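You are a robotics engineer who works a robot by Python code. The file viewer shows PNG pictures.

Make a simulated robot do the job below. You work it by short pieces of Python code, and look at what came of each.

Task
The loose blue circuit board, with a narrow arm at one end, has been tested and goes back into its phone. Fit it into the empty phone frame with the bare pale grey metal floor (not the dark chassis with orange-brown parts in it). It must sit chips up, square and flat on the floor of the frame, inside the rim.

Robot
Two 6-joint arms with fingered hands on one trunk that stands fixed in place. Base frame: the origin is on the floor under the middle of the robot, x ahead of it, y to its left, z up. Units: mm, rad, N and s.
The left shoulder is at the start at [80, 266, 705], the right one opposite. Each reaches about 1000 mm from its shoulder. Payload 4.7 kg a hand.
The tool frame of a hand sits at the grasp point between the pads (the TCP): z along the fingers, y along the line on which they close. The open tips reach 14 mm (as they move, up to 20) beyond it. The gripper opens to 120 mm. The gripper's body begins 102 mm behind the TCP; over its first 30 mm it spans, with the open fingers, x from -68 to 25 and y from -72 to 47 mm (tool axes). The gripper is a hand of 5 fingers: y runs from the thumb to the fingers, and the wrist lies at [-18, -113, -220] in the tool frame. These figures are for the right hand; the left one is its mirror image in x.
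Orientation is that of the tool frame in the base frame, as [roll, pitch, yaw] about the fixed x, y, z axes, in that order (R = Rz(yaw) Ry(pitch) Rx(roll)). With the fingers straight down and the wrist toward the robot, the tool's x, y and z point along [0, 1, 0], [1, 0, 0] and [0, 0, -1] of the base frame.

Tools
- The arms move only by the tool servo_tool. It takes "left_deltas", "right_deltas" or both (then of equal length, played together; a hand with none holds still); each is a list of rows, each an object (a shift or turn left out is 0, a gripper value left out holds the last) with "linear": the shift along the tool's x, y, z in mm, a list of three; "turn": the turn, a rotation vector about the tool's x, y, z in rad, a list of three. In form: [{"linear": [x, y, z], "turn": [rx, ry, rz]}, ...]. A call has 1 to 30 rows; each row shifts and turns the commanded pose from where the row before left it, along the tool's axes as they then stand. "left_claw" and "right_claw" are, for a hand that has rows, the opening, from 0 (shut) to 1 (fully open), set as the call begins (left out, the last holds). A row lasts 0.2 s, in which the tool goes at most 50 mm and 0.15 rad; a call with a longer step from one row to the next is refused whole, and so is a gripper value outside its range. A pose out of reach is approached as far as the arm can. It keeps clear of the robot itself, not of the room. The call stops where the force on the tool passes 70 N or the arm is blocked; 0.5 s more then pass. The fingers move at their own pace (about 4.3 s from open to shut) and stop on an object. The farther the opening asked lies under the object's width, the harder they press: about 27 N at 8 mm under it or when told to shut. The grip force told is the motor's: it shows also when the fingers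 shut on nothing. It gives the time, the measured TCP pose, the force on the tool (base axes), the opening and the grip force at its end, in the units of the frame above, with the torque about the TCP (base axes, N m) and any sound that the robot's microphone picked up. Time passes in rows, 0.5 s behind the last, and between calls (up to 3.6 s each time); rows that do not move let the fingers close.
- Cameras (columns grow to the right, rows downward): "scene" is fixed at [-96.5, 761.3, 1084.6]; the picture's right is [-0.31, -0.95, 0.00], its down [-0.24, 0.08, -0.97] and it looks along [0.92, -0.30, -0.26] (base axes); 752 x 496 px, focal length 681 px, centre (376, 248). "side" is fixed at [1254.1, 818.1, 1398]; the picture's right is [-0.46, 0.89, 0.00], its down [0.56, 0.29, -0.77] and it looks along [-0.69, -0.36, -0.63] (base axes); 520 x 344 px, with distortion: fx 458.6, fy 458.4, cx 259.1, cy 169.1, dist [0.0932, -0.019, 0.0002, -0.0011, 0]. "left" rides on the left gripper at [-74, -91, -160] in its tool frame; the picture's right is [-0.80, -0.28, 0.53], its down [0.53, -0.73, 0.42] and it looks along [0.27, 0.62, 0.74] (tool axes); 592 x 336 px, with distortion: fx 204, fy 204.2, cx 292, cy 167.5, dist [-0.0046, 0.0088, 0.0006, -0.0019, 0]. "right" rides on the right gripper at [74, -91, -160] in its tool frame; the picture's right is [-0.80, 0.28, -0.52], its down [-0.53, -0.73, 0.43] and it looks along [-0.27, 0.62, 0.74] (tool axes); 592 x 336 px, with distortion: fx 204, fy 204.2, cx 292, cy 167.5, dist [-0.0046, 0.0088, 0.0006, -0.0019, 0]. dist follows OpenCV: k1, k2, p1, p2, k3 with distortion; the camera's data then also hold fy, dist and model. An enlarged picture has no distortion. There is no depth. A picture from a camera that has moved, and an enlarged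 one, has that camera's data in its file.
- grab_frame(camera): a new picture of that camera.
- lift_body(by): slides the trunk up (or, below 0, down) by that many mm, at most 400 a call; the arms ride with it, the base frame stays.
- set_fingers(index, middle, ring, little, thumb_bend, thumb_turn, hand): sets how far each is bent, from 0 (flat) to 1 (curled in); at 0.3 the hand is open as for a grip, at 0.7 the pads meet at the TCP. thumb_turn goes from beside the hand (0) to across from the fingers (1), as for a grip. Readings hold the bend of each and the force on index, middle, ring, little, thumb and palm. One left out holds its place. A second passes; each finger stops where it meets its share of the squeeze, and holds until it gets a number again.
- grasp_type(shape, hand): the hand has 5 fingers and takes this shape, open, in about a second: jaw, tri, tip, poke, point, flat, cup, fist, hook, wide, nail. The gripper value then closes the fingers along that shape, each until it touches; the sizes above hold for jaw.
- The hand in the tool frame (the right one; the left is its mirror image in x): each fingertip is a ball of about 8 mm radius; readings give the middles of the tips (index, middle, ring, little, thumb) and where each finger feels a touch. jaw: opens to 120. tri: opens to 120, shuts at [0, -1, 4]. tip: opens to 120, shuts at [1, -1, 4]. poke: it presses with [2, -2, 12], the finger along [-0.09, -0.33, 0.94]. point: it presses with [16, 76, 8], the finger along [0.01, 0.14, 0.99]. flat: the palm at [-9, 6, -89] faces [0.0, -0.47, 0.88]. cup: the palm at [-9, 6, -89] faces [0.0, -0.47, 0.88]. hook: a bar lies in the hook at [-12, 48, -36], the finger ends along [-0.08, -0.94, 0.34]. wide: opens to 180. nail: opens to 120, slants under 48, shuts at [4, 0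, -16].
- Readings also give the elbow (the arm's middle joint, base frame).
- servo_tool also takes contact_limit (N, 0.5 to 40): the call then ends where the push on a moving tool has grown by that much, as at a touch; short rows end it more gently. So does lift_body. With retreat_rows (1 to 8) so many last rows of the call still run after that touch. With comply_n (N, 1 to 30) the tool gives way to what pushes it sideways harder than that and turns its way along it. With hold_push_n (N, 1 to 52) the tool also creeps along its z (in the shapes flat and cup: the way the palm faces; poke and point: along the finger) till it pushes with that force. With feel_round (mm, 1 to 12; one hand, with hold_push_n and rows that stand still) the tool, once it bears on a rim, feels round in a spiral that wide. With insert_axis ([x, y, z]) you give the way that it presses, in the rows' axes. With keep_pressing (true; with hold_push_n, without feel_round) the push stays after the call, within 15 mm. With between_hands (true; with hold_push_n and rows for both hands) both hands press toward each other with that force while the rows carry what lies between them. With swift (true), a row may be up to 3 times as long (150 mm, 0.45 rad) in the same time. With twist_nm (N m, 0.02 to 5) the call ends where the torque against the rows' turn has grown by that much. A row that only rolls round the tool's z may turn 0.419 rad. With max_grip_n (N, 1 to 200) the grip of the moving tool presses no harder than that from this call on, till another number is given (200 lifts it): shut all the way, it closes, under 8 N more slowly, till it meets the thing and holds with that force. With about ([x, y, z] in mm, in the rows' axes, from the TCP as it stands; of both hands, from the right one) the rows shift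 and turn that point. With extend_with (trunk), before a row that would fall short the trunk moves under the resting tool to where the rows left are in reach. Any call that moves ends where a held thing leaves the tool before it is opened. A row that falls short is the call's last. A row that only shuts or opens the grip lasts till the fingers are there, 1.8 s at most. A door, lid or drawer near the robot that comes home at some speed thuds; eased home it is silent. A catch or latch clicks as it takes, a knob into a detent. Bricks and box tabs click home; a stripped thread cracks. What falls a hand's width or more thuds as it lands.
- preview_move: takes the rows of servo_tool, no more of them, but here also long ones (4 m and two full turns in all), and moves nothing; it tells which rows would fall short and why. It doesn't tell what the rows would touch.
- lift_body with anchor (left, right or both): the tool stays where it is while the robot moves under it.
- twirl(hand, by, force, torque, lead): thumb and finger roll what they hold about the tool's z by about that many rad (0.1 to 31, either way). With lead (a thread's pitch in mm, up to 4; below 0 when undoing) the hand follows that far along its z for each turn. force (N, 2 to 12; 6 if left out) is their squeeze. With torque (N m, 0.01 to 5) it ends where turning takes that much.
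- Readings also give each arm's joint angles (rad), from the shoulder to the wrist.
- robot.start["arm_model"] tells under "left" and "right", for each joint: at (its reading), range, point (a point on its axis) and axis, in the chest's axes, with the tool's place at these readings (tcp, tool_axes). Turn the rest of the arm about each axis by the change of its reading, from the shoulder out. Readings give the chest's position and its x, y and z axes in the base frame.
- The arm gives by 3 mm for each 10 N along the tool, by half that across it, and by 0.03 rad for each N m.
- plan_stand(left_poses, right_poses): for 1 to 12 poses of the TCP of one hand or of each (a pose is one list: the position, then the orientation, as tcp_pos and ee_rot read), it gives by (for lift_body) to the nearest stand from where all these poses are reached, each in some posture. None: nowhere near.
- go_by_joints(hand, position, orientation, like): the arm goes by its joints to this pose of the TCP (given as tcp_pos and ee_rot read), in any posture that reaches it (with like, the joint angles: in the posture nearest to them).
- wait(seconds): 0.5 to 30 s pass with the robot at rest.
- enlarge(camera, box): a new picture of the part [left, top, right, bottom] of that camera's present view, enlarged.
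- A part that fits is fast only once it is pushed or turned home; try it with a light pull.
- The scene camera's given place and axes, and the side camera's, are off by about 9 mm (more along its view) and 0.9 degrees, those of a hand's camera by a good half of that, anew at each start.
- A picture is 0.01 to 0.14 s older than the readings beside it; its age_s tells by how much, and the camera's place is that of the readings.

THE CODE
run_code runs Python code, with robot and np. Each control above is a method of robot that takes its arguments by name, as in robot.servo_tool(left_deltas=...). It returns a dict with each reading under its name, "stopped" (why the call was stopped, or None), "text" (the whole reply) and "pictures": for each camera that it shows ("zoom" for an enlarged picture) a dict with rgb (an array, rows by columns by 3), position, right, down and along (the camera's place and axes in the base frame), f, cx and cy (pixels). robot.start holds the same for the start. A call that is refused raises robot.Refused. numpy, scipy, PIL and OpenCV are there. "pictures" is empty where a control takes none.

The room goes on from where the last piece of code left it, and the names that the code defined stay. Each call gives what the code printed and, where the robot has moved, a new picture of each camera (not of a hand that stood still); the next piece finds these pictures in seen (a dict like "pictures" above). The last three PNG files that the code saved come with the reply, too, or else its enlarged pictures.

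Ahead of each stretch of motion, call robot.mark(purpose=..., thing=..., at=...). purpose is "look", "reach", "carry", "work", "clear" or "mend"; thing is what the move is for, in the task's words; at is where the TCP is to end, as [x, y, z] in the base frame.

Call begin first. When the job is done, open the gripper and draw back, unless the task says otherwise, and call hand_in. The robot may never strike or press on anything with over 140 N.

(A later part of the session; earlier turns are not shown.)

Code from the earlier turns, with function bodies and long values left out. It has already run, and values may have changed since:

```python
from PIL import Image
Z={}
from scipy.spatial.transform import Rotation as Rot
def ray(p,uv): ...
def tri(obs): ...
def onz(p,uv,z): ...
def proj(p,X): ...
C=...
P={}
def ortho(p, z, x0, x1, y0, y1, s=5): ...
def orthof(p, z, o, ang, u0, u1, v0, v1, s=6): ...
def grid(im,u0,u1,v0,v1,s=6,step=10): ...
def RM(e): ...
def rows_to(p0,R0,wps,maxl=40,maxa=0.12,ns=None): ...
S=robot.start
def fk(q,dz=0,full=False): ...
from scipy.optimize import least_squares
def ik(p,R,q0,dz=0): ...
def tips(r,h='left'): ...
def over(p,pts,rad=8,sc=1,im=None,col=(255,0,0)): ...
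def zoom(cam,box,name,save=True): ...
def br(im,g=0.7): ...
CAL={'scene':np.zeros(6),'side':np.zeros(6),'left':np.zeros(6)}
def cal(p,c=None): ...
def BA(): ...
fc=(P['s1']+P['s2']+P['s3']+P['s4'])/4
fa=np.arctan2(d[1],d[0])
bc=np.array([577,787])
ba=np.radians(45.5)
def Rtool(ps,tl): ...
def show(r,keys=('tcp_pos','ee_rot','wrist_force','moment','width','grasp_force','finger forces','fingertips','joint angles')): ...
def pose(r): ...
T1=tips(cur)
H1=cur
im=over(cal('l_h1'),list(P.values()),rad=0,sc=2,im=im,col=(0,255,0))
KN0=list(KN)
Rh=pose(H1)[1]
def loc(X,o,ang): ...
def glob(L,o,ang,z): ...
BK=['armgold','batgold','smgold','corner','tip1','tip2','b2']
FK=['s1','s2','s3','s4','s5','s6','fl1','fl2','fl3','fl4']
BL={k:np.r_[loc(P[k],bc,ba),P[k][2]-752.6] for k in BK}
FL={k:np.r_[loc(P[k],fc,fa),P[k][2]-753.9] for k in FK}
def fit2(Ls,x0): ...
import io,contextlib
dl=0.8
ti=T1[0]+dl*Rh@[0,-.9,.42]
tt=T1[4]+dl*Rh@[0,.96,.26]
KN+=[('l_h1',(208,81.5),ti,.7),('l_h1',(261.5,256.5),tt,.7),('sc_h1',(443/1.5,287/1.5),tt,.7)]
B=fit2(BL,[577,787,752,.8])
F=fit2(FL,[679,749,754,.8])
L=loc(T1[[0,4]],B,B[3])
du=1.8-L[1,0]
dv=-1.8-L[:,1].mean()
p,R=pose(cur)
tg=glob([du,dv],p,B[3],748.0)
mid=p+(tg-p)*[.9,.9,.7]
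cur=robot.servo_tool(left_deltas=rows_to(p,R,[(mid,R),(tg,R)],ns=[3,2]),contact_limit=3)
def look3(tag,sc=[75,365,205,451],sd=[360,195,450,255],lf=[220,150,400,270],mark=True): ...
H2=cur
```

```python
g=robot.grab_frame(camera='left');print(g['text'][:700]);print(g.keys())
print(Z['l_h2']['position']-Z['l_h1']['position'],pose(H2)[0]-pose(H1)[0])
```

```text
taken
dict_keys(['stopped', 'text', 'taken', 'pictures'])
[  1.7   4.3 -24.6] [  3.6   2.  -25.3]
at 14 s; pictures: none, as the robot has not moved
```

```python
pl=S['pictures']['left'];B0=np.array([pl['right'],pl['down'],pl['along']]).T
p0,R0=pose(S);Rc=R0.T@B0;tc=R0.T@(pl['position']-p0);print(tc)
def campose(p):
    if isinstance(p,str): p=Z[p]
    R=np.array([p['right'],p['down'],p['along']]).T@Rc.T
    R=Rot.from_matrix(R).as_matrix()
    return p['position']-R@tc,R
for n in ['l_h1','l_h2']:
    p,R=campose(n);print(n,p.round(1),Rot.from_matrix(R).as_euler('xyz').round(3))
ft=np.array(cur['left_fingertips'])
p,Rh=campose('l_h1');T1=p+ft@Rh.T
p,Rh2=campose('l_h2');T2=p+ft@Rh2.T
for k,uv in dict(batgold=(728,96),smgold=(413,301),corner=(852,353),b2=(616,480)).items():
    C[k]=tuple(C[k][:3])+(('l_h2',(uv[0]/2-.25,uv[1]/2-.25)),)
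for dl in [0,2,1]:
    KN=[(n,uv,X+[0,0,-dl],s) for n,uv,X,s in KN0]
    ti=T1[0]+dl*Rh@[0,-.9,.42];tt=T1[4]+dl*Rh@[0,.96,.26];tt2=T2[4]+dl*Rh2@[0,.96,.26]
    KN+=[('l_h1',(208,81.5),ti,.7),('l_h1',(261.5,256.5),tt,.7),('sc_h1',(443/1.5,287/1.5),tt,.7),('sc_h2',(428/1.5,361/1.5),tt2,.7)]
    with contextlib.redirect_stdout(io.StringIO()): rr=BA()
    B=fit2(BL,[577,787,752,.8]);F=fit2(FL,[679,749,754,.8])
    print(dl,'cost',round(rr.cost,1),'board',B[:3].round(1),np.degrees(B[3]).round(2),'frame',F[:3].round(1),np.degrees(F[3]).round(2),'tips in board',loc(T2[[0,4]],B,B[3]).round(1).tolist(),T2[[0,4],2].round(1))
```

```text
[ -75.36226653  -90.01094636 -159.44355841]
l_h1 [580.2 785.4 774.2] [ 3.133 -0.048  0.795]
l_h2 [581.9 789.8 749.6] [ 3.134 -0.049  0.794]
0 cost 23.2 board [576.2 788.8 752.7] 45.57 frame [678.6 751.1 753.9] 45.08 tips in board [[1.9, -34.1], [3.3, 28.6]] [764.3 766.8]
2 cost 36.1 board [577.4 788.1 751.7] 45.49 frame [679.6 750.3 752.9] 44.99 tips in board [[1.7, -32.8], [3.0, 30.0]] [764.3 766.8]
1 cost 27.6 board [576.8 788.4 752.2] 45.53 frame [679.1 750.7 753.4] 45.03 tips in board [[1.8, -33.4], [3.1, 29.3]] [764.3 766.8]
at 14 s; pictures: none, as the robot has not moved
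```

```python
robot.mark(purpose='reach',thing='blue circuit board',at=[580.5,788,743.5])
Z0={'linear':[0,0,0]}
cur=robot.servo_tool(left_deltas=[{'linear':[-1.0,0,1.0]}]+[Z0]*7,hold_push_n=3);show(cur);H3=cur
if cur['left_tcp_pos'][2]<746.5 and cur['left_wrist_force'][2]>1.5:
    cur=robot.servo_tool(left_deltas=[Z0]*8,left_claw=0,max_grip_n=5,hold_push_n=3);show(cur);print(cur['text'][-400:])
look3('g1');G1=cur
```

```text
t 16.6 stopped None
   tcp_pos [580.6, 788.7, 746.0]
   ee_rot [3.137, -0.049, 0.793]
   wrist_force [0.8, 0.3, 4.5]
   moment [0.1, 0.09, -0.03]
   width 45.4
   grasp_force 0.2
   finger forces [0.1, 0.0, 0.0, 0.1, 5.1, 0.0]
   fingertips [[-2.0, 30.9, -14.6], [10.9, -3.9, -56.0], [29.6, -9.3, -64.8], [42.8, -10.6, -74.0], [-1.0, -31.6, -16.5]]
   joint angles [0.724, 1.279, 0.0, 0.66, 1.548, -1.674, -1.349]
   chest [3.8, 2.3, 942.8]
t 22.1 stopped None
   tcp_pos [580.6, 788.7, 745.6]
   ee_rot [3.136, -0.046, 0.795]
   wrist_force [0.4, 1.0, 3.4]
   moment [-0.04, 0.0, -0.03]
   width 29.1
   grasp_force 4.6
   finger forces [3.2, 0.0, 0.0, 0.0, 3.4, 0.0]
   fingertips [[-1.7, 24.5, -15.5], [9.9, -2.4, -68.0], [30.2, -6.2, -75.7], [43.7, -7.5, -82.4], [-3.3, -19.6, -17.2]]
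   joint angles [0.724, 1.279, 0.0, 0.658, 1.548, -1.676, -1.349]
   chest [3.9, 2.5, 942.7]
67.6, 5.2], [-33.3, 68.9, 0.0], [-50.9, 66.9, -22.0], [0.5, -69.5, 2.8]]
right_joint angles: [2.035, -0.007, 0.0, 0.717, 0.185, -2.014, 0.569]
right_elbow: [437.6, -70.1, 1139.8]
left joints allow a turn about the tool's z of: [0.175, -2.443]
trunk travel left (down, up): [-419.0, 521.0]
chest position: [3.9, 2.5, 942.7]
chest axes: [[1.0, 0.0, -0.0041], [0.0, 1.0, -0.0032], [0.0041, 0.0032, 1.0]]
at 22 s; pictures: scene, left, side, a.png, b.png, c.png
```

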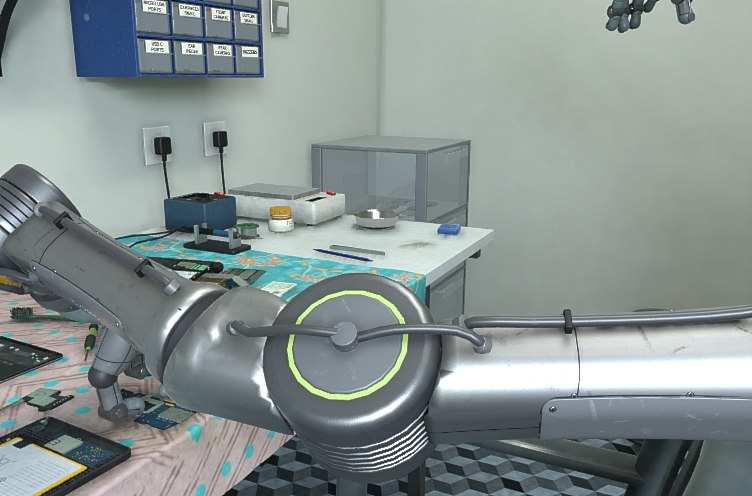

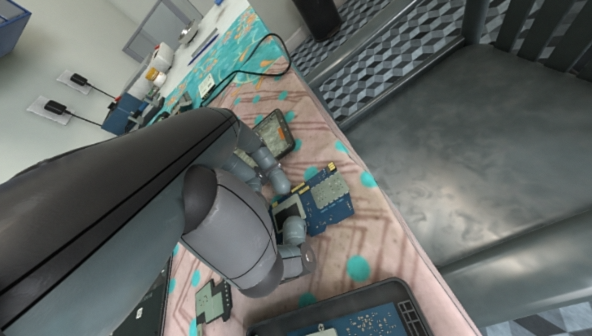

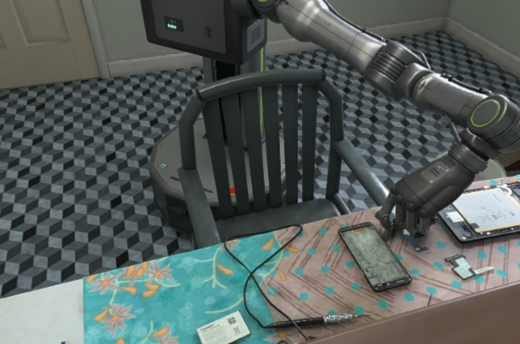

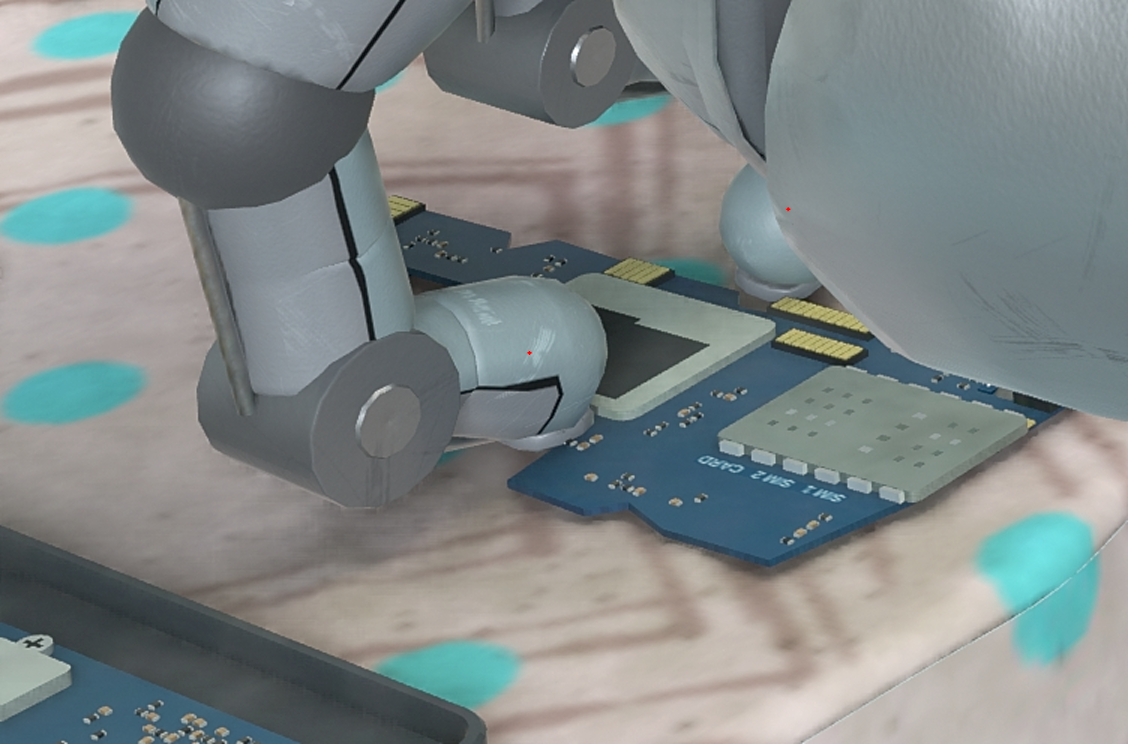

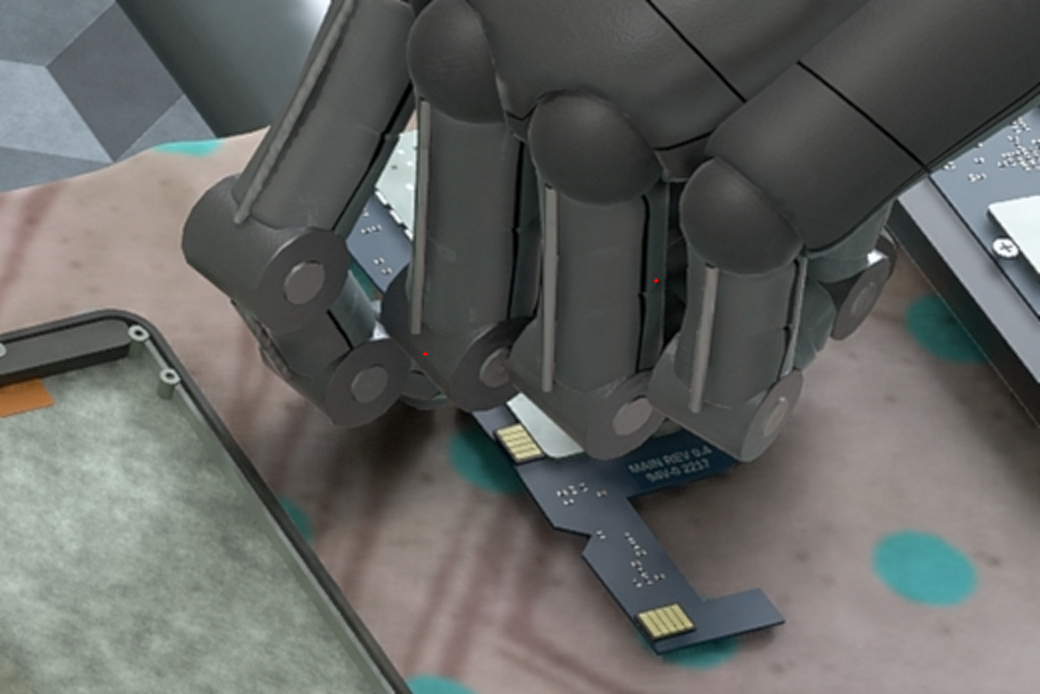

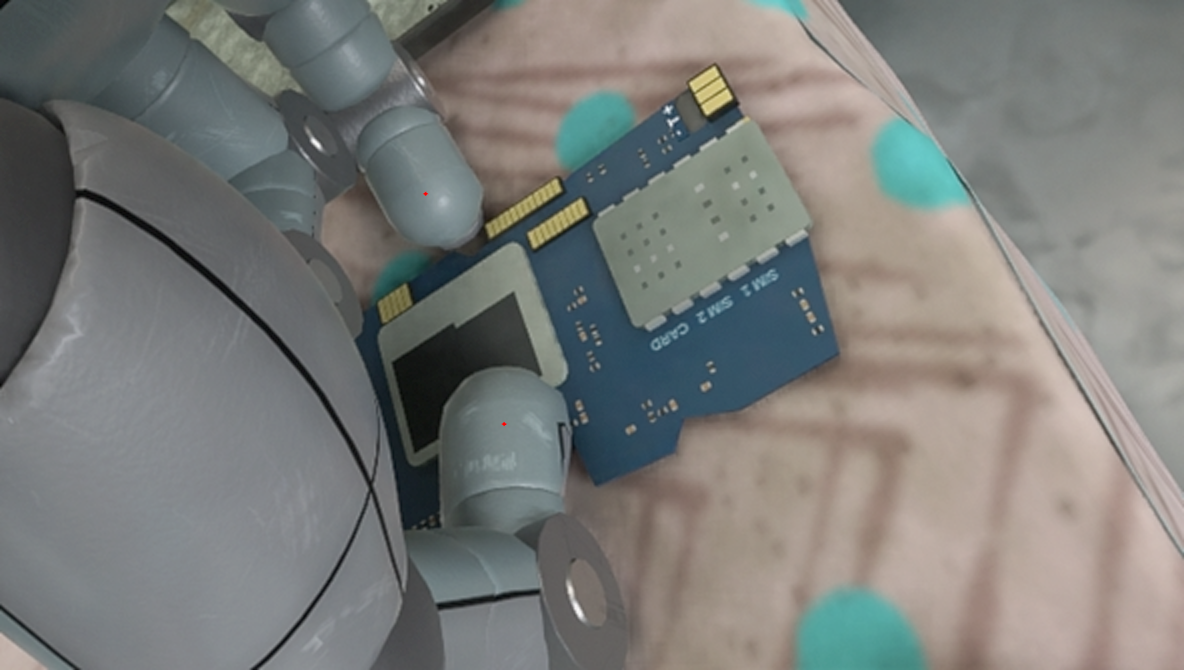

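```python
for r_ in (H3,G1):
    print('\n'.join(l for l in r_['text'].split('\n') if not l.startswith('right')));print()
print(loc(tips(G1)[[0,4]],B,B[3]),tips(G1)[[0,4],2])
zoom('scene',[92,385,182,432],'sc_g1b',False);Image.fromarray(br(over(Z['sc_g1b'],[],sc=1.6),.8)).save('a.png')
zoom('left',[262,170,322,250],'l_g1b',False);Image.fromarray(br(over(Z['l_g1b'],[],sc=2),.8)).save('b.png')
```

```text
t: 16.6
left_tcp_pos: [580.6, 788.7, 746.0]
left_ee_rot: [3.137, -0.049, 0.793]
left_wrist_force: [0.8, 0.3, 4.5]
left_mean force: [-0.04, 0.19, 2.29]
left_moment: [0.1, 0.09, -0.03]
left_width: 45.4
left_grasp_force: 0.2
left_shape: nail
left_bend: [0.65, 0.93, 0.95, 0.96, 0.45, 1.0]
left_finger forces: [0.1, 0.0, 0.0, 0.1, 5.1, 0.0]
left_fingertips: [[-2.0, 30.9, -14.6], [10.9, -3.9, -56.0], [29.6, -9.3, -64.8], [42.8, -10.6, -74.0], [-1.0, -31.6, -16.5]]
left_touch: [-, -, -, -, [-1.0, -25.1, -7.1]]
left_joint angles: [0.724, 1.279, 0.0, 0.66, 1.548, -1.674, -1.349]
left_elbow: [266.1, 652.0, 902.7]
left joints allow a turn about the tool's z of: [0.175, -2.443]
trunk travel left (down, up): [-419.0, 521.0]
chest position: [3.8, 2.3, 942.8]
chest axes: [[1.0, 0.0, -0.0039], [0.0, 1.0, -0.003], [0.0039, 0.003, 1.0]]

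t: 22.1
left_tcp_pos: [580.6, 788.7, 745.6]
left_ee_rot: [3.136, -0.046, 0.795]
left_wrist_force: [0.4, 1.0, 3.4]
left_mean force: [0.41, -0.01, 3.44]
left_moment: [-0.04, 0.0, -0.03]
left_width: 29.1
left_grasp_force: 4.6
left_shape: nail
left_bend: [0.71, 0.99, 1.0, 1.0, 0.48, 1.0]
left_finger forces: [3.2, 0.0, 0.0, 0.0, 3.4, 0.0]
left_fingertips: [[-1.7, 24.5, -15.5], [9.9, -2.4, -68.0], [30.2, -6.2, -75.7], [43.7, -7.5, -82.4], [-3.3, -19.6, -17.2]]
left_touch: [[-2.4, 19.0, -7.7], -, -, -, [-0.1, -15.0, -8.1]]
left_joint angles: [0.724, 1.279, 0.0, 0.658, 1.548, -1.676, -1.349]
left_elbow: [266.1, 652.0, 902.7]
left joints allow a turn about the tool's z of: [0.175, -2.443]
trunk travel left (down, up): [-419.0, 521.0]
chest position: [3.9, 2.5, 942.7]
chest axes: [[1.0, 0.0, -0.0041], [0.0, 1.0, -0.0032], [0.0041, 0.0032, 1.0]]

[[  0.45277778 -26.9561067 ]
 [ -1.22662446  17.15217027]] [761.14206368 762.52029095]
at 22 s; pictures: a.png, b.png
```

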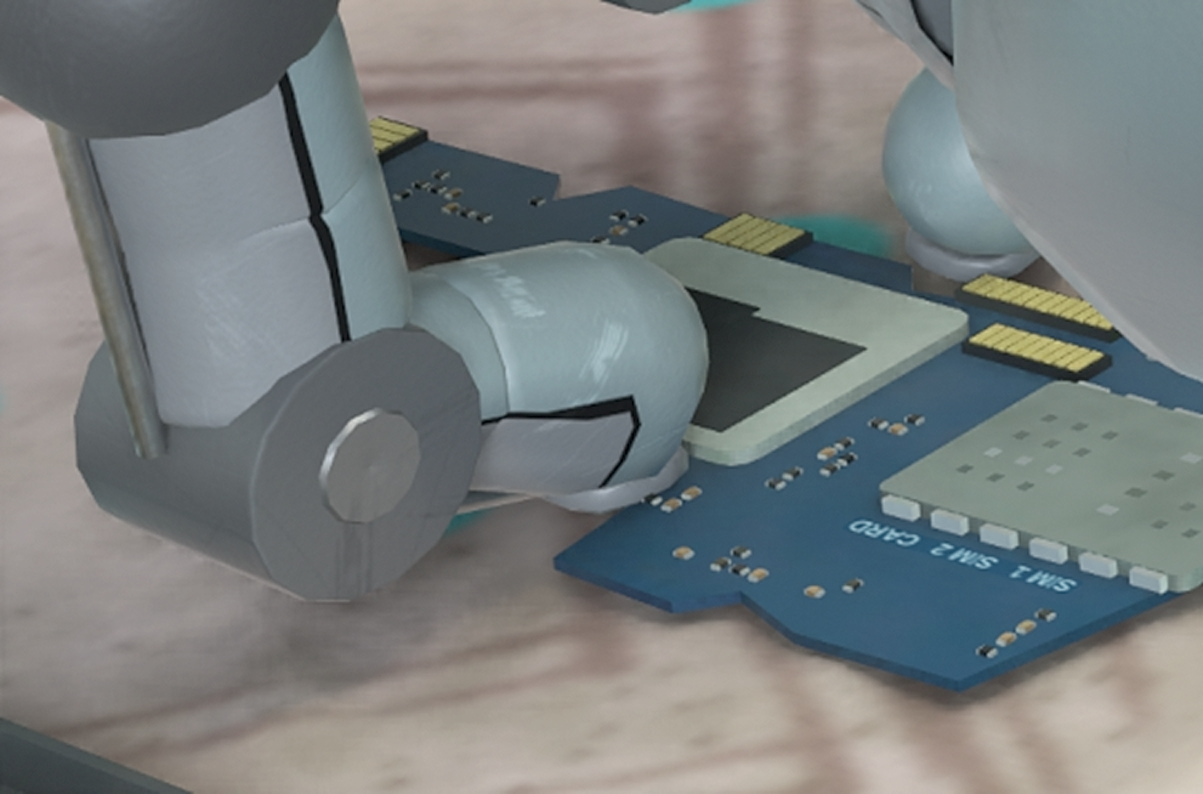

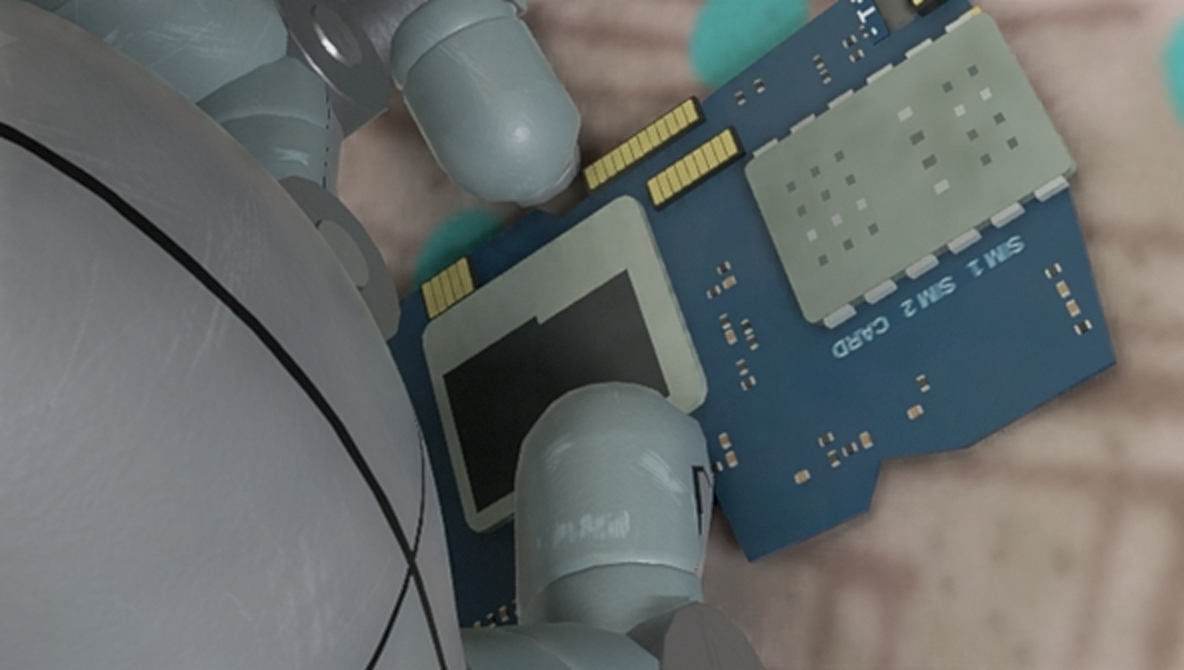

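```python
p,R=pose(cur)
tg=glob([-9,6.2],p,B[3],751.5)
robot.mark(purpose='mend',thing='blue circuit board',at=tg.round(1).tolist())
up=p+[0,0,5]
cur=robot.servo_tool(left_deltas=rows_to(p,R,[(up,R)],ns=[1]),left_claw=34/120);show(cur)
cur=robot.servo_tool(left_deltas=rows_to(up,R,[(tg,R)],ns=[4])+[Z0],left_claw=50.5/120);show(cur)
look3('h4');H4=cur;print(campose('l_h4')[0],loc(tips(cur)[[0,4]],B,B[3]),tips(cur)[[0,4],2])
```

```text
t 22.9 stopped None
   tcp_pos [579.3, 789.1, 748.2]
   ee_rot [3.141, -0.045, 0.792]
   wrist_force [-0.3, 0.0, 0.1]
   moment [-0.01, 0.01, -0.02]
   width 33.7
   grasp_force 0.0
   finger forces [0.1, 0.1, 0.0, 0.0, 0.0, 0.0]
   fingertips [[-3.7, 25.7, -15.5], [10.4, -5.4, -62.3], [30.3, -7.3, -74.4], [43.5, -6.9, -79.0], [-3.3, -24.7, -17.5]]
   joint angles [0.737, 1.281, 0.0, 0.649, 1.541, -1.682, -1.351]
   chest [4.1, 2.9, 942.7]
t 24.3 stopped None
   tcp_pos [569.6, 786.2, 748.8]
   ee_rot [3.138, -0.047, 0.795]
   wrist_force [-0.1, 0.3, -0.2]
   moment [0.01, -0.01, 0.03]
   width 50.6
   grasp_force 0.0
   finger forces [0.0, 0.1, 0.0, 0.0, 0.0, 0.0]
   fingertips [[-1.3, 33.6, -12.9], [10.3, -5.0, -56.2], [29.7, -8.3, -66.2], [44.1, -9.0, -74.1], [-0.7, -35.4, -13.5]]
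   joint angles [0.665, 1.306, 0.0, 0.73, 1.607, -1.663, -1.311]
   chest [4.0, 2.9, 942.7]
[570.93554997 787.572431   749.0908022 ] [[ -8.52709938 -29.99773008]
 [ -7.96661996  39.00416508]] [761.7451735  762.12507786]
at 24 s; pictures: scene, left, side, a.png, b.png, c.png
```

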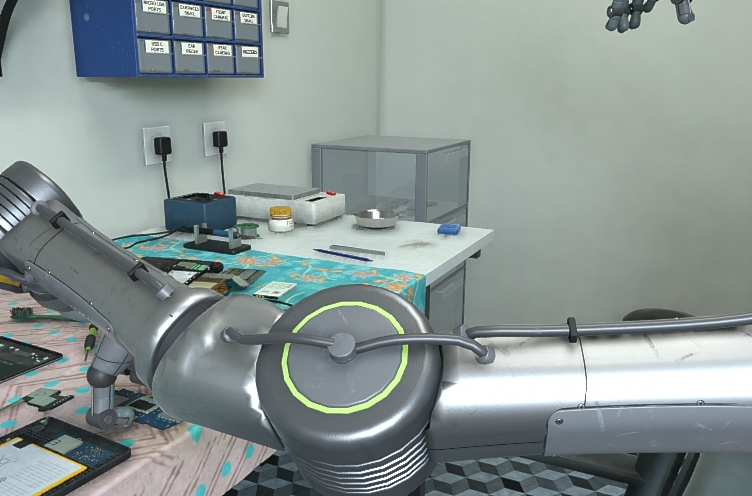

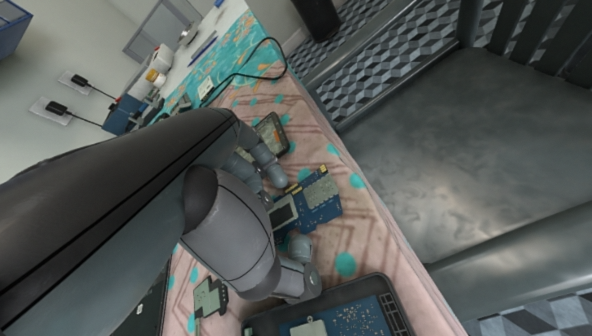

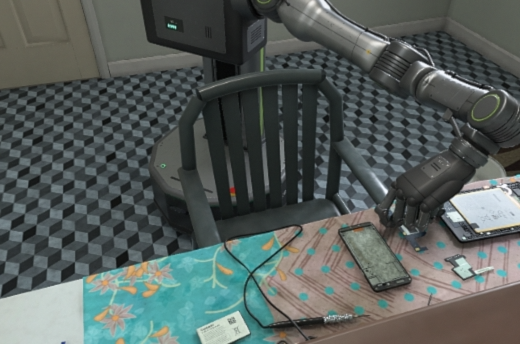

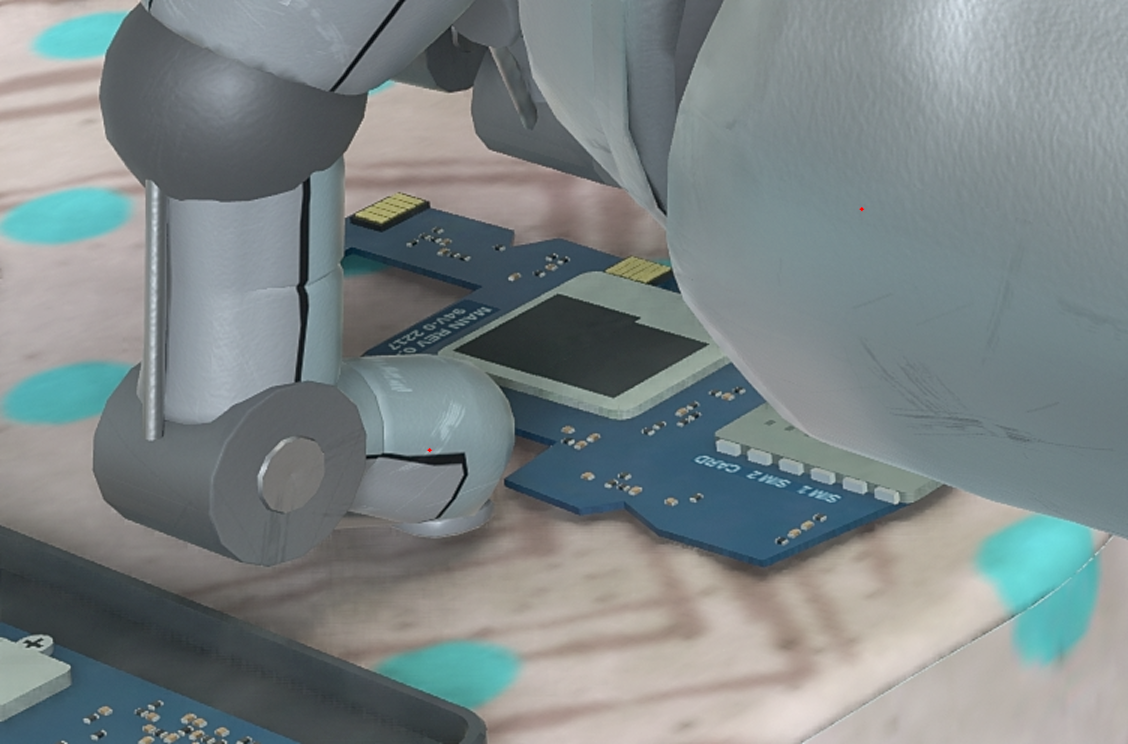

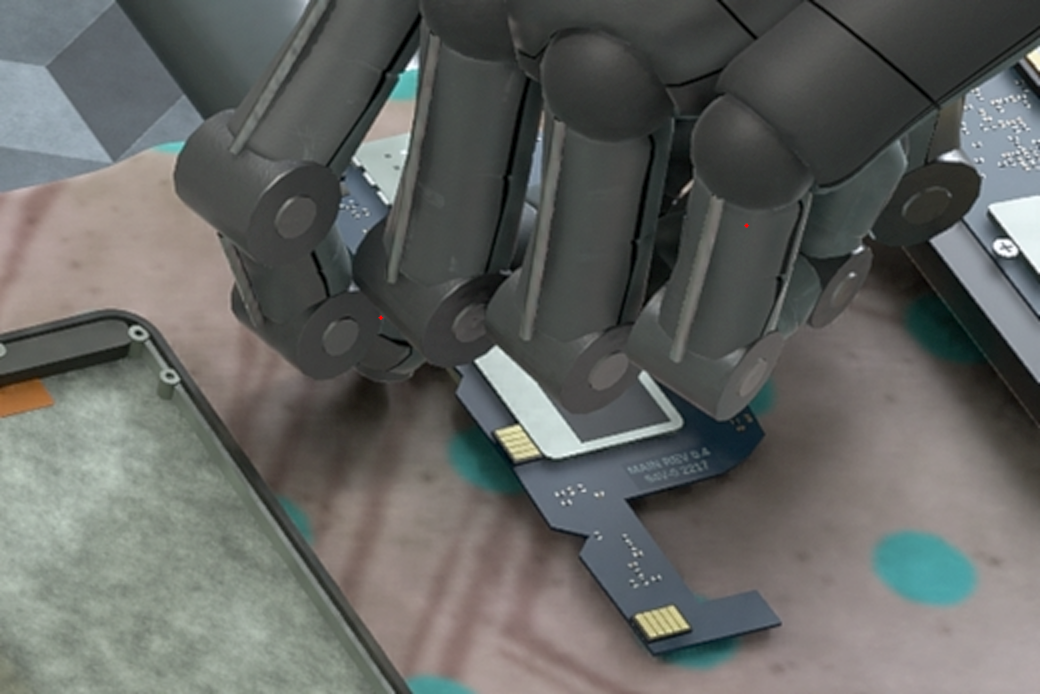

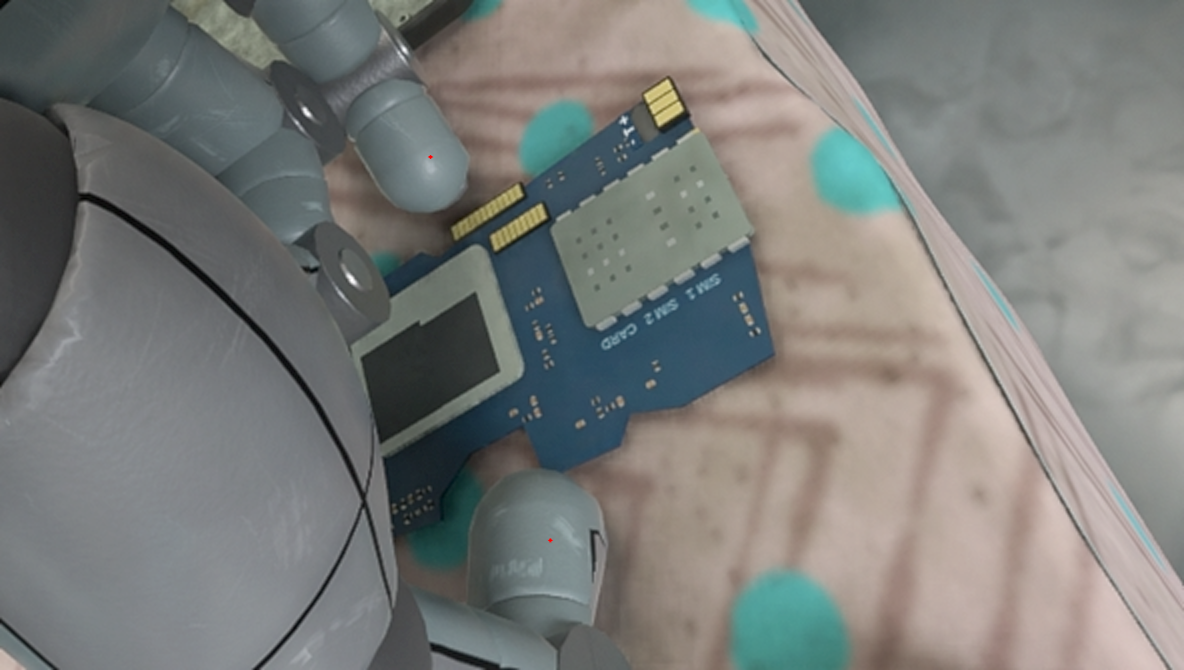

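```python
robot.mark(purpose='mend',thing='blue circuit board',at=[568.5,784.7,744])
cur=robot.servo_tool(left_deltas=[{'linear':[-1.0,0.2,0.5],'turn':[-0.008,0,0]}]*2,left_claw=47.5/120);show(cur)
cur=robot.servo_tool(left_deltas=[Z0]*9,hold_push_n=4)
def show(r,keys=('tcp_pos','ee_rot','wrist_force','mean force','moment','width','grasp_force','finger forces','fingertips','touch','joint angles')):
    print('t',r['t'],'stopped',r['stopped'])
    for l in r['text'].split('\n'):
        if any(l.startswith('left_'+k) for k in keys) or not l.startswith(('left','right','t:','trunk','chest')): print('   ',l)
show(cur);look3('h5');H5=cur;print(loc(tips(cur)[[0,4]],B,B[3]),tips(cur)[[0,4],2])
```

```text
t 25.1 stopped None
   tcp_pos [570.0, 784.0, 749.1]
   ee_rot [3.128, -0.05, 0.793]
   wrist_force [0.3, 0.3, 0.4]
   moment [-0.03, 0.02, 0.03]
   width 47.9
   grasp_force 0.0
   finger forces [0.0, 0.1, 0.0, 0.0, 0.0, 0.2]
   fingertips [[-0.8, 32.4, -14.9], [10.0, -4.0, -56.1], [29.7, -8.3, -66.2], [42.5, -9.7, -74.2], [-1.1, -33.9, -17.4]]
   joint angles [0.644, 1.312, 0.0, 0.749, 1.635, -1.651, -1.304]
   chest [4.0, 2.9, 942.7]
t 27.5 stopped None
    left_tcp_pos: [569.5, 783.7, 743.9]
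    left_ee_rot: [3.124, -0.053, 0.792]
    left_wrist_force: [-1.1, -1.1, 5.4]
    left_mean force: [-0.1, -0.26, 2.77]
    left_moment: [-0.06, -0.02, -0.04]
    left_width: 48.3
    left_grasp_force: 0.1
    left_finger forces: [3.7, 0.0, 0.1, 0.1, 1.2, 0.0]
    left_fingertips: [[-0.8, 32.4, -14.9], [10.0, -4.0, -56.1], [29.7, -8.3, -66.2], [42.5, -9.7, -74.2], [-1.8, -33.2, -16.4]]
    left_touch: [[-5.6, 27.9, -5.9], -, -, -, [-1.5, -33.4, -6.8]]
    left_joint angles: [0.637, 1.307, 0.0, 0.745, 1.639, -1.644, -1.312]
[[-10.18606643 -30.25202389]
 [-11.02734659  35.36669916]] [759.30356744 759.59585609]
at 27 s; pictures: scene, left, side, a.png, b.png, c.png
```

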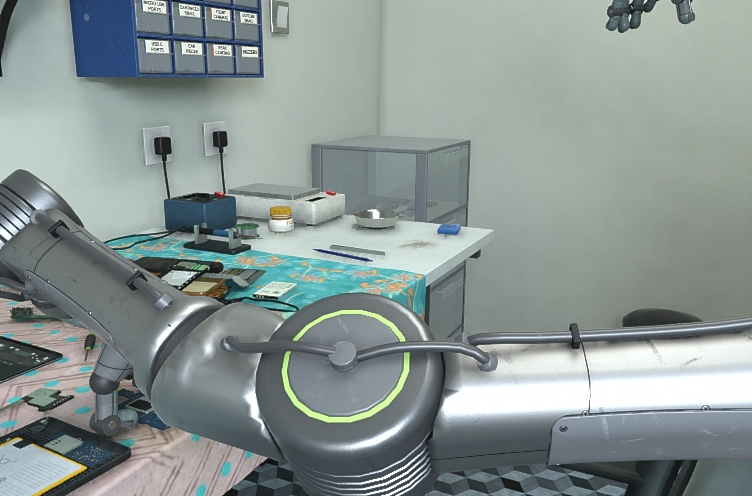

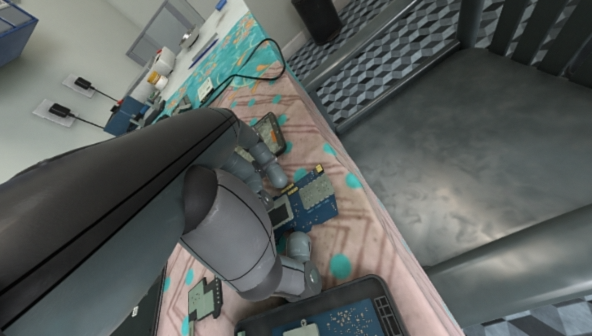

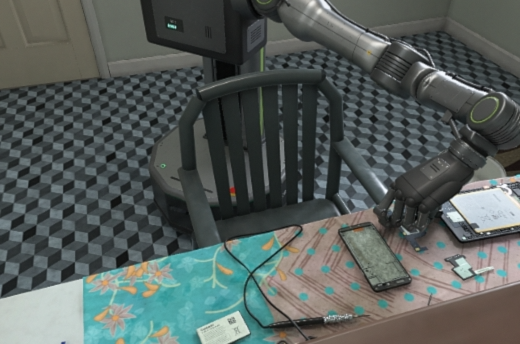

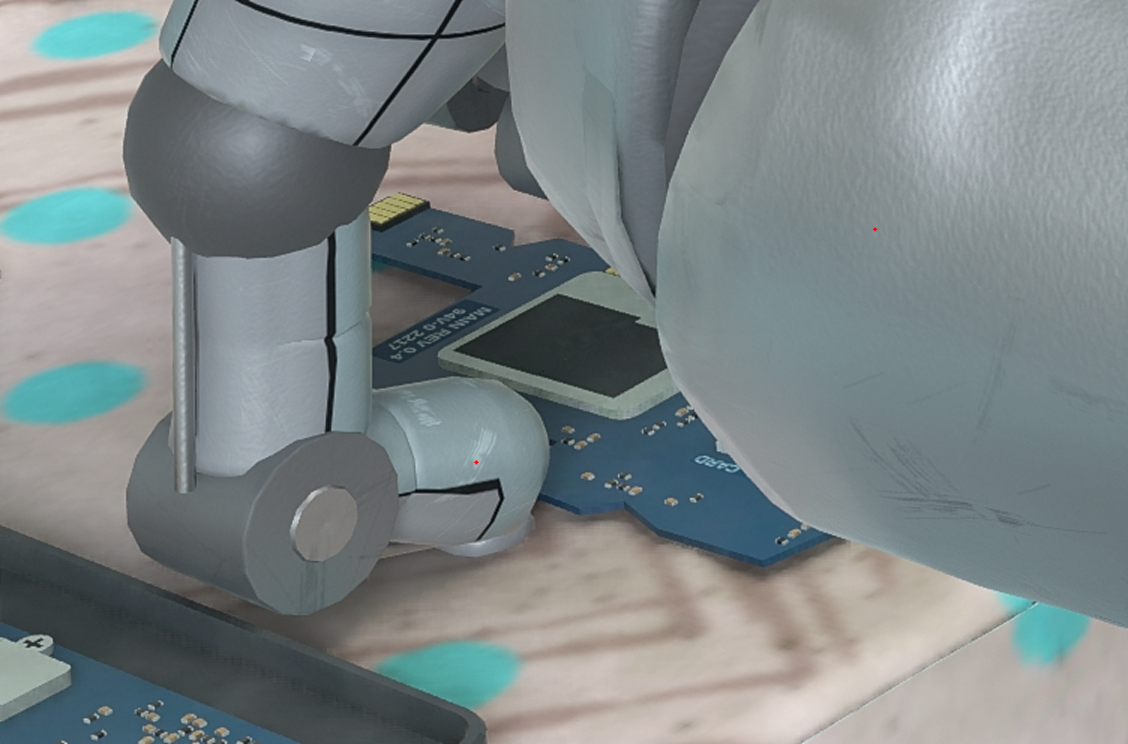

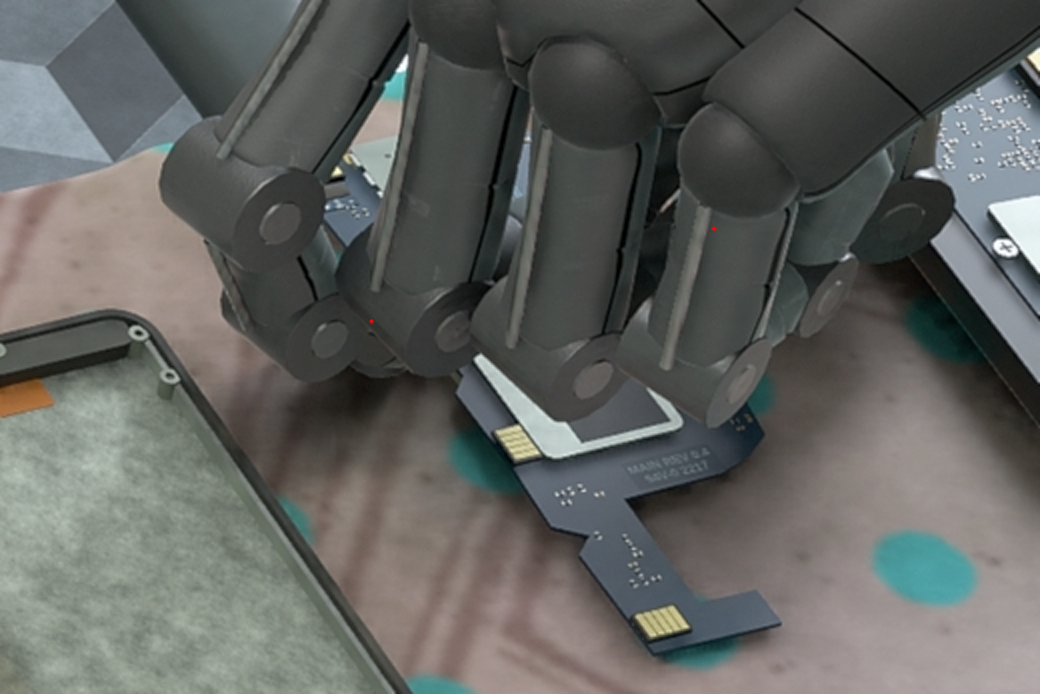

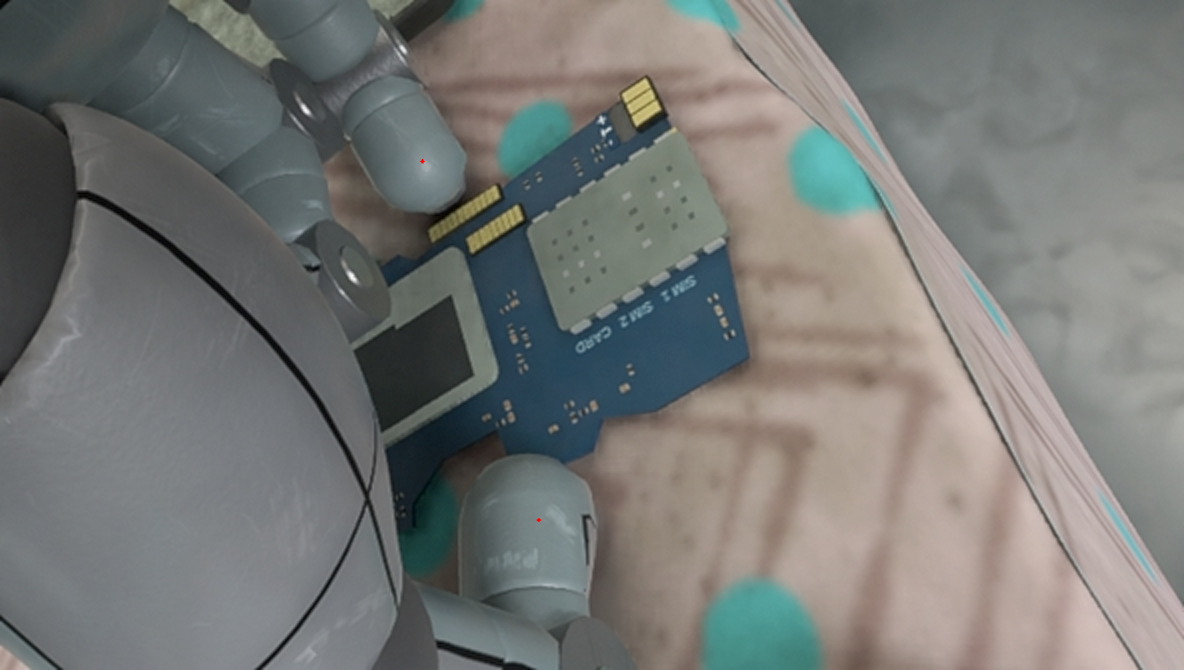

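```python
robot.mark(purpose='reach',thing='blue circuit board',at=[569.5,783.7,744])
cur=robot.servo_tool(left_deltas=[Z0]*5,left_claw=0,max_grip_n=5,hold_push_n=3);show(cur)
look3('g2');G2=cur;print(loc(tips(cur)[[0,4]],B,B[3]),tips(cur)[[0,4],2])
```

```text
t 29.2 stopped None
    left_tcp_pos: [569.9, 783.6, 744.1]
    left_ee_rot: [3.125, -0.05, 0.794]
    left_wrist_force: [1.3, -0.4, 2.4]
    left_mean force: [0.42, -0.66, 3.1]
    left_moment: [-0.07, -0.02, 0.0]
    left_width: 41.3
    left_grasp_force: 4.7
    left_finger forces: [6.9, 0.1, 0.0, 0.0, 4.7, 0.0]
    left_fingertips: [[-2.0, 29.1, -15.1], [10.3, -3.5, -66.6], [30.3, -7.7, -75.0], [43.0, -7.7, -82.5], [-2.3, -29.8, -16.6]]
    left_touch: [[0.3, 24.0, -6.3], -, -, -, [1.1, -23.7, -6.5]]
    left_joint angles: [0.637, 1.307, 0.0, 0.745, 1.641, -1.644, -1.311]
[[-11.06867314 -27.32267937]
 [-11.35455076  31.59430751]] [759.56131526 760.06819955]
at 29 s; pictures: scene, left, side, a.png, b.png, c.png
```

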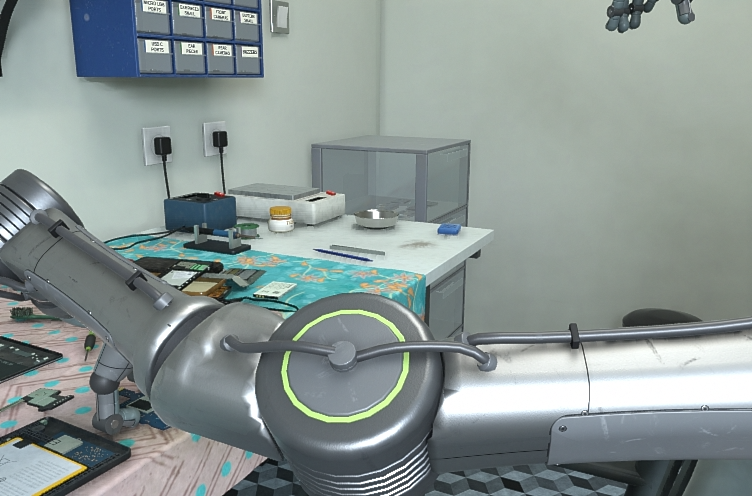

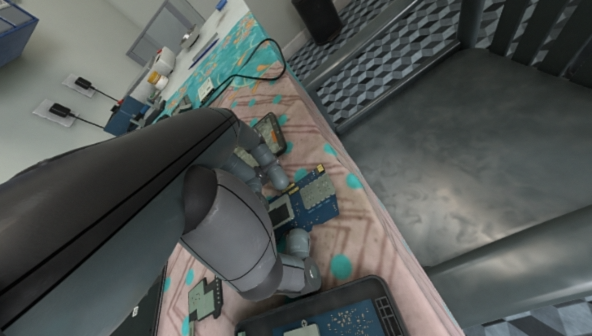

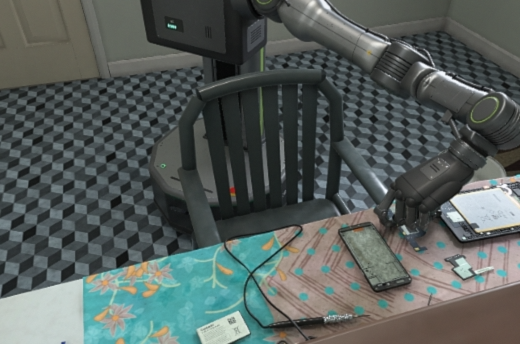

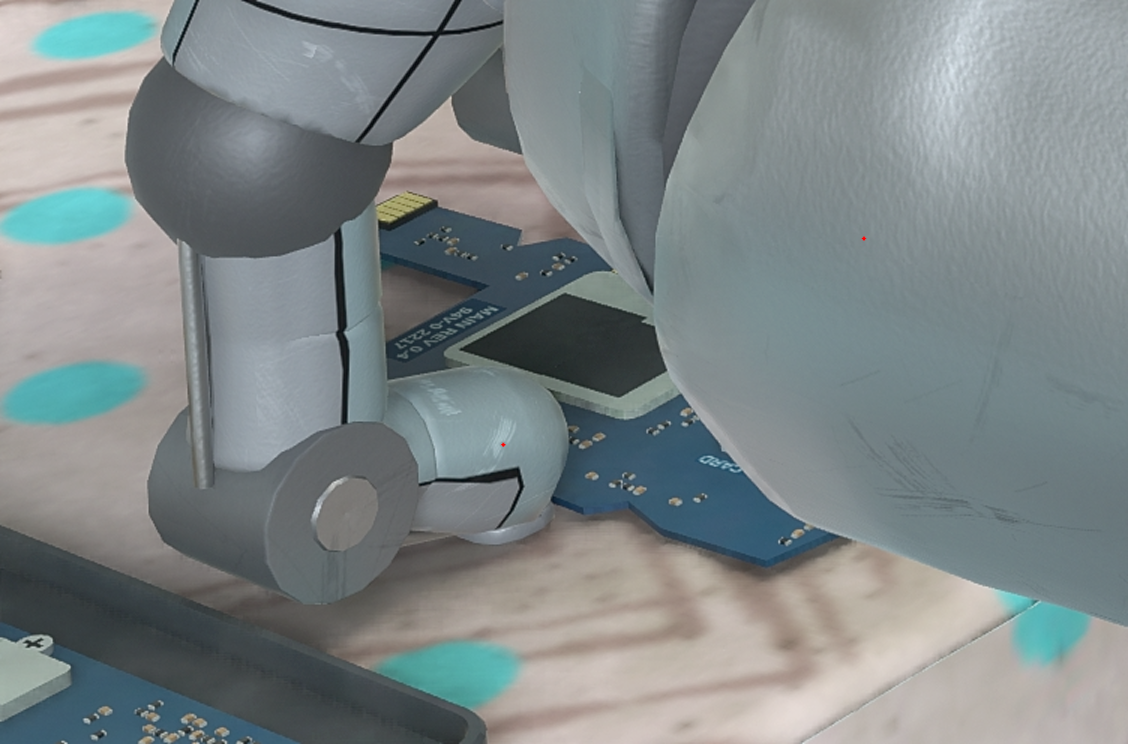

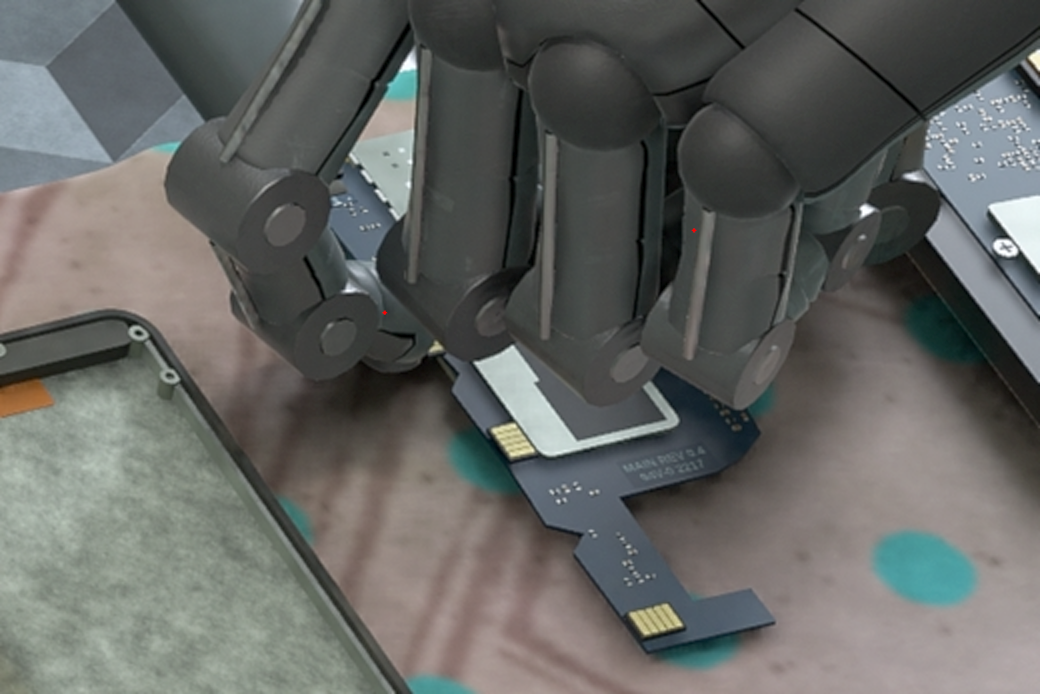

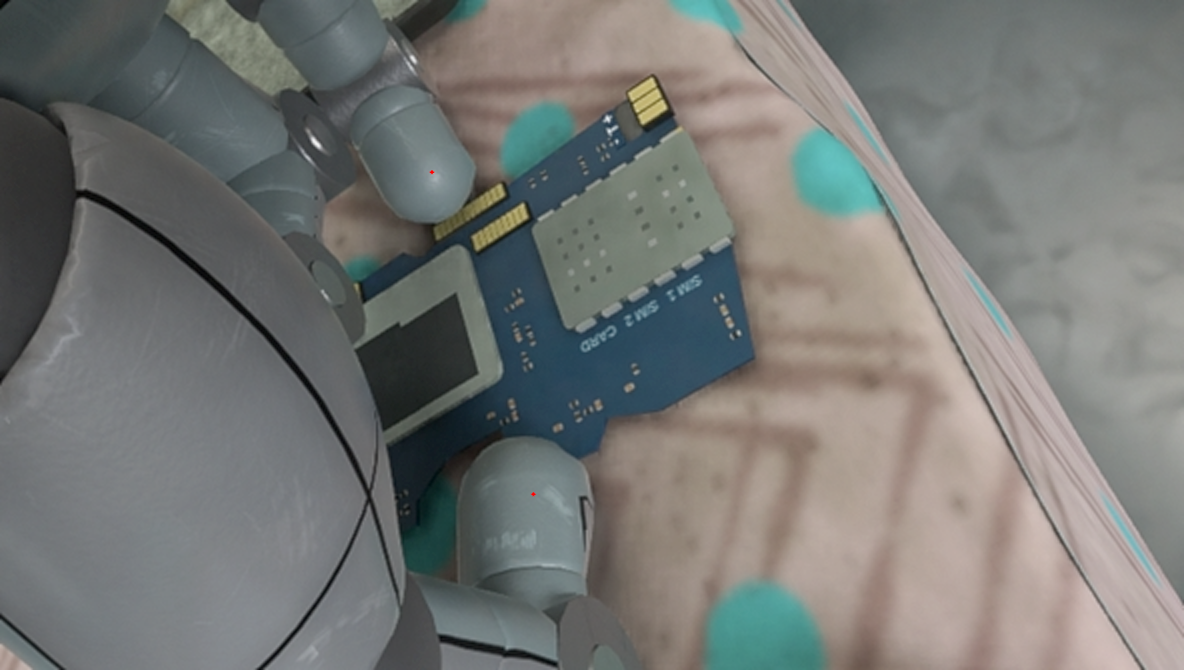

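```python
p,R=pose(cur);tg=p+[0,0,24]
robot.mark(purpose='carry',thing='blue circuit board',at=tg.round(1).tolist())
cur=robot.servo_tool(left_deltas=rows_to(p,R,[(p+[0,0,4],R),(tg,R)],ns=[1,3]));show(cur)
look3('u1',sd=[360,185,450,245]);U1=cur
```

```text
t 30.5 stopped None
    left_tcp_pos: [568.5, 783.5, 768.0]
    left_ee_rot: [3.126, -0.051, 0.793]
    left_wrist_force: [0.2, -0.1, -1.2]
    left_moment: [0.03, 0.02, 0.01]
    left_width: 41.0
    left_grasp_force: 4.5
    left_finger forces: [3.9, 0.0, 0.0, 0.1, 4.0, 0.1]
    left_fingertips: [[-2.0, 28.9, -15.3], [10.1, -3.1, -67.3], [30.1, -5.9, -76.7], [43.0, -7.7, -82.5], [-2.3, -29.8, -16.6]]
    left_touch: [[3.1, 24.5, -6.7], -, -, -, [1.2, -24.2, -6.8]]
    left_joint angles: [0.672, 1.325, 0.0, 0.747, 1.63, -1.676, -1.288]
at 30 s; pictures: scene, left, side, a.png, b.png, c.png
```

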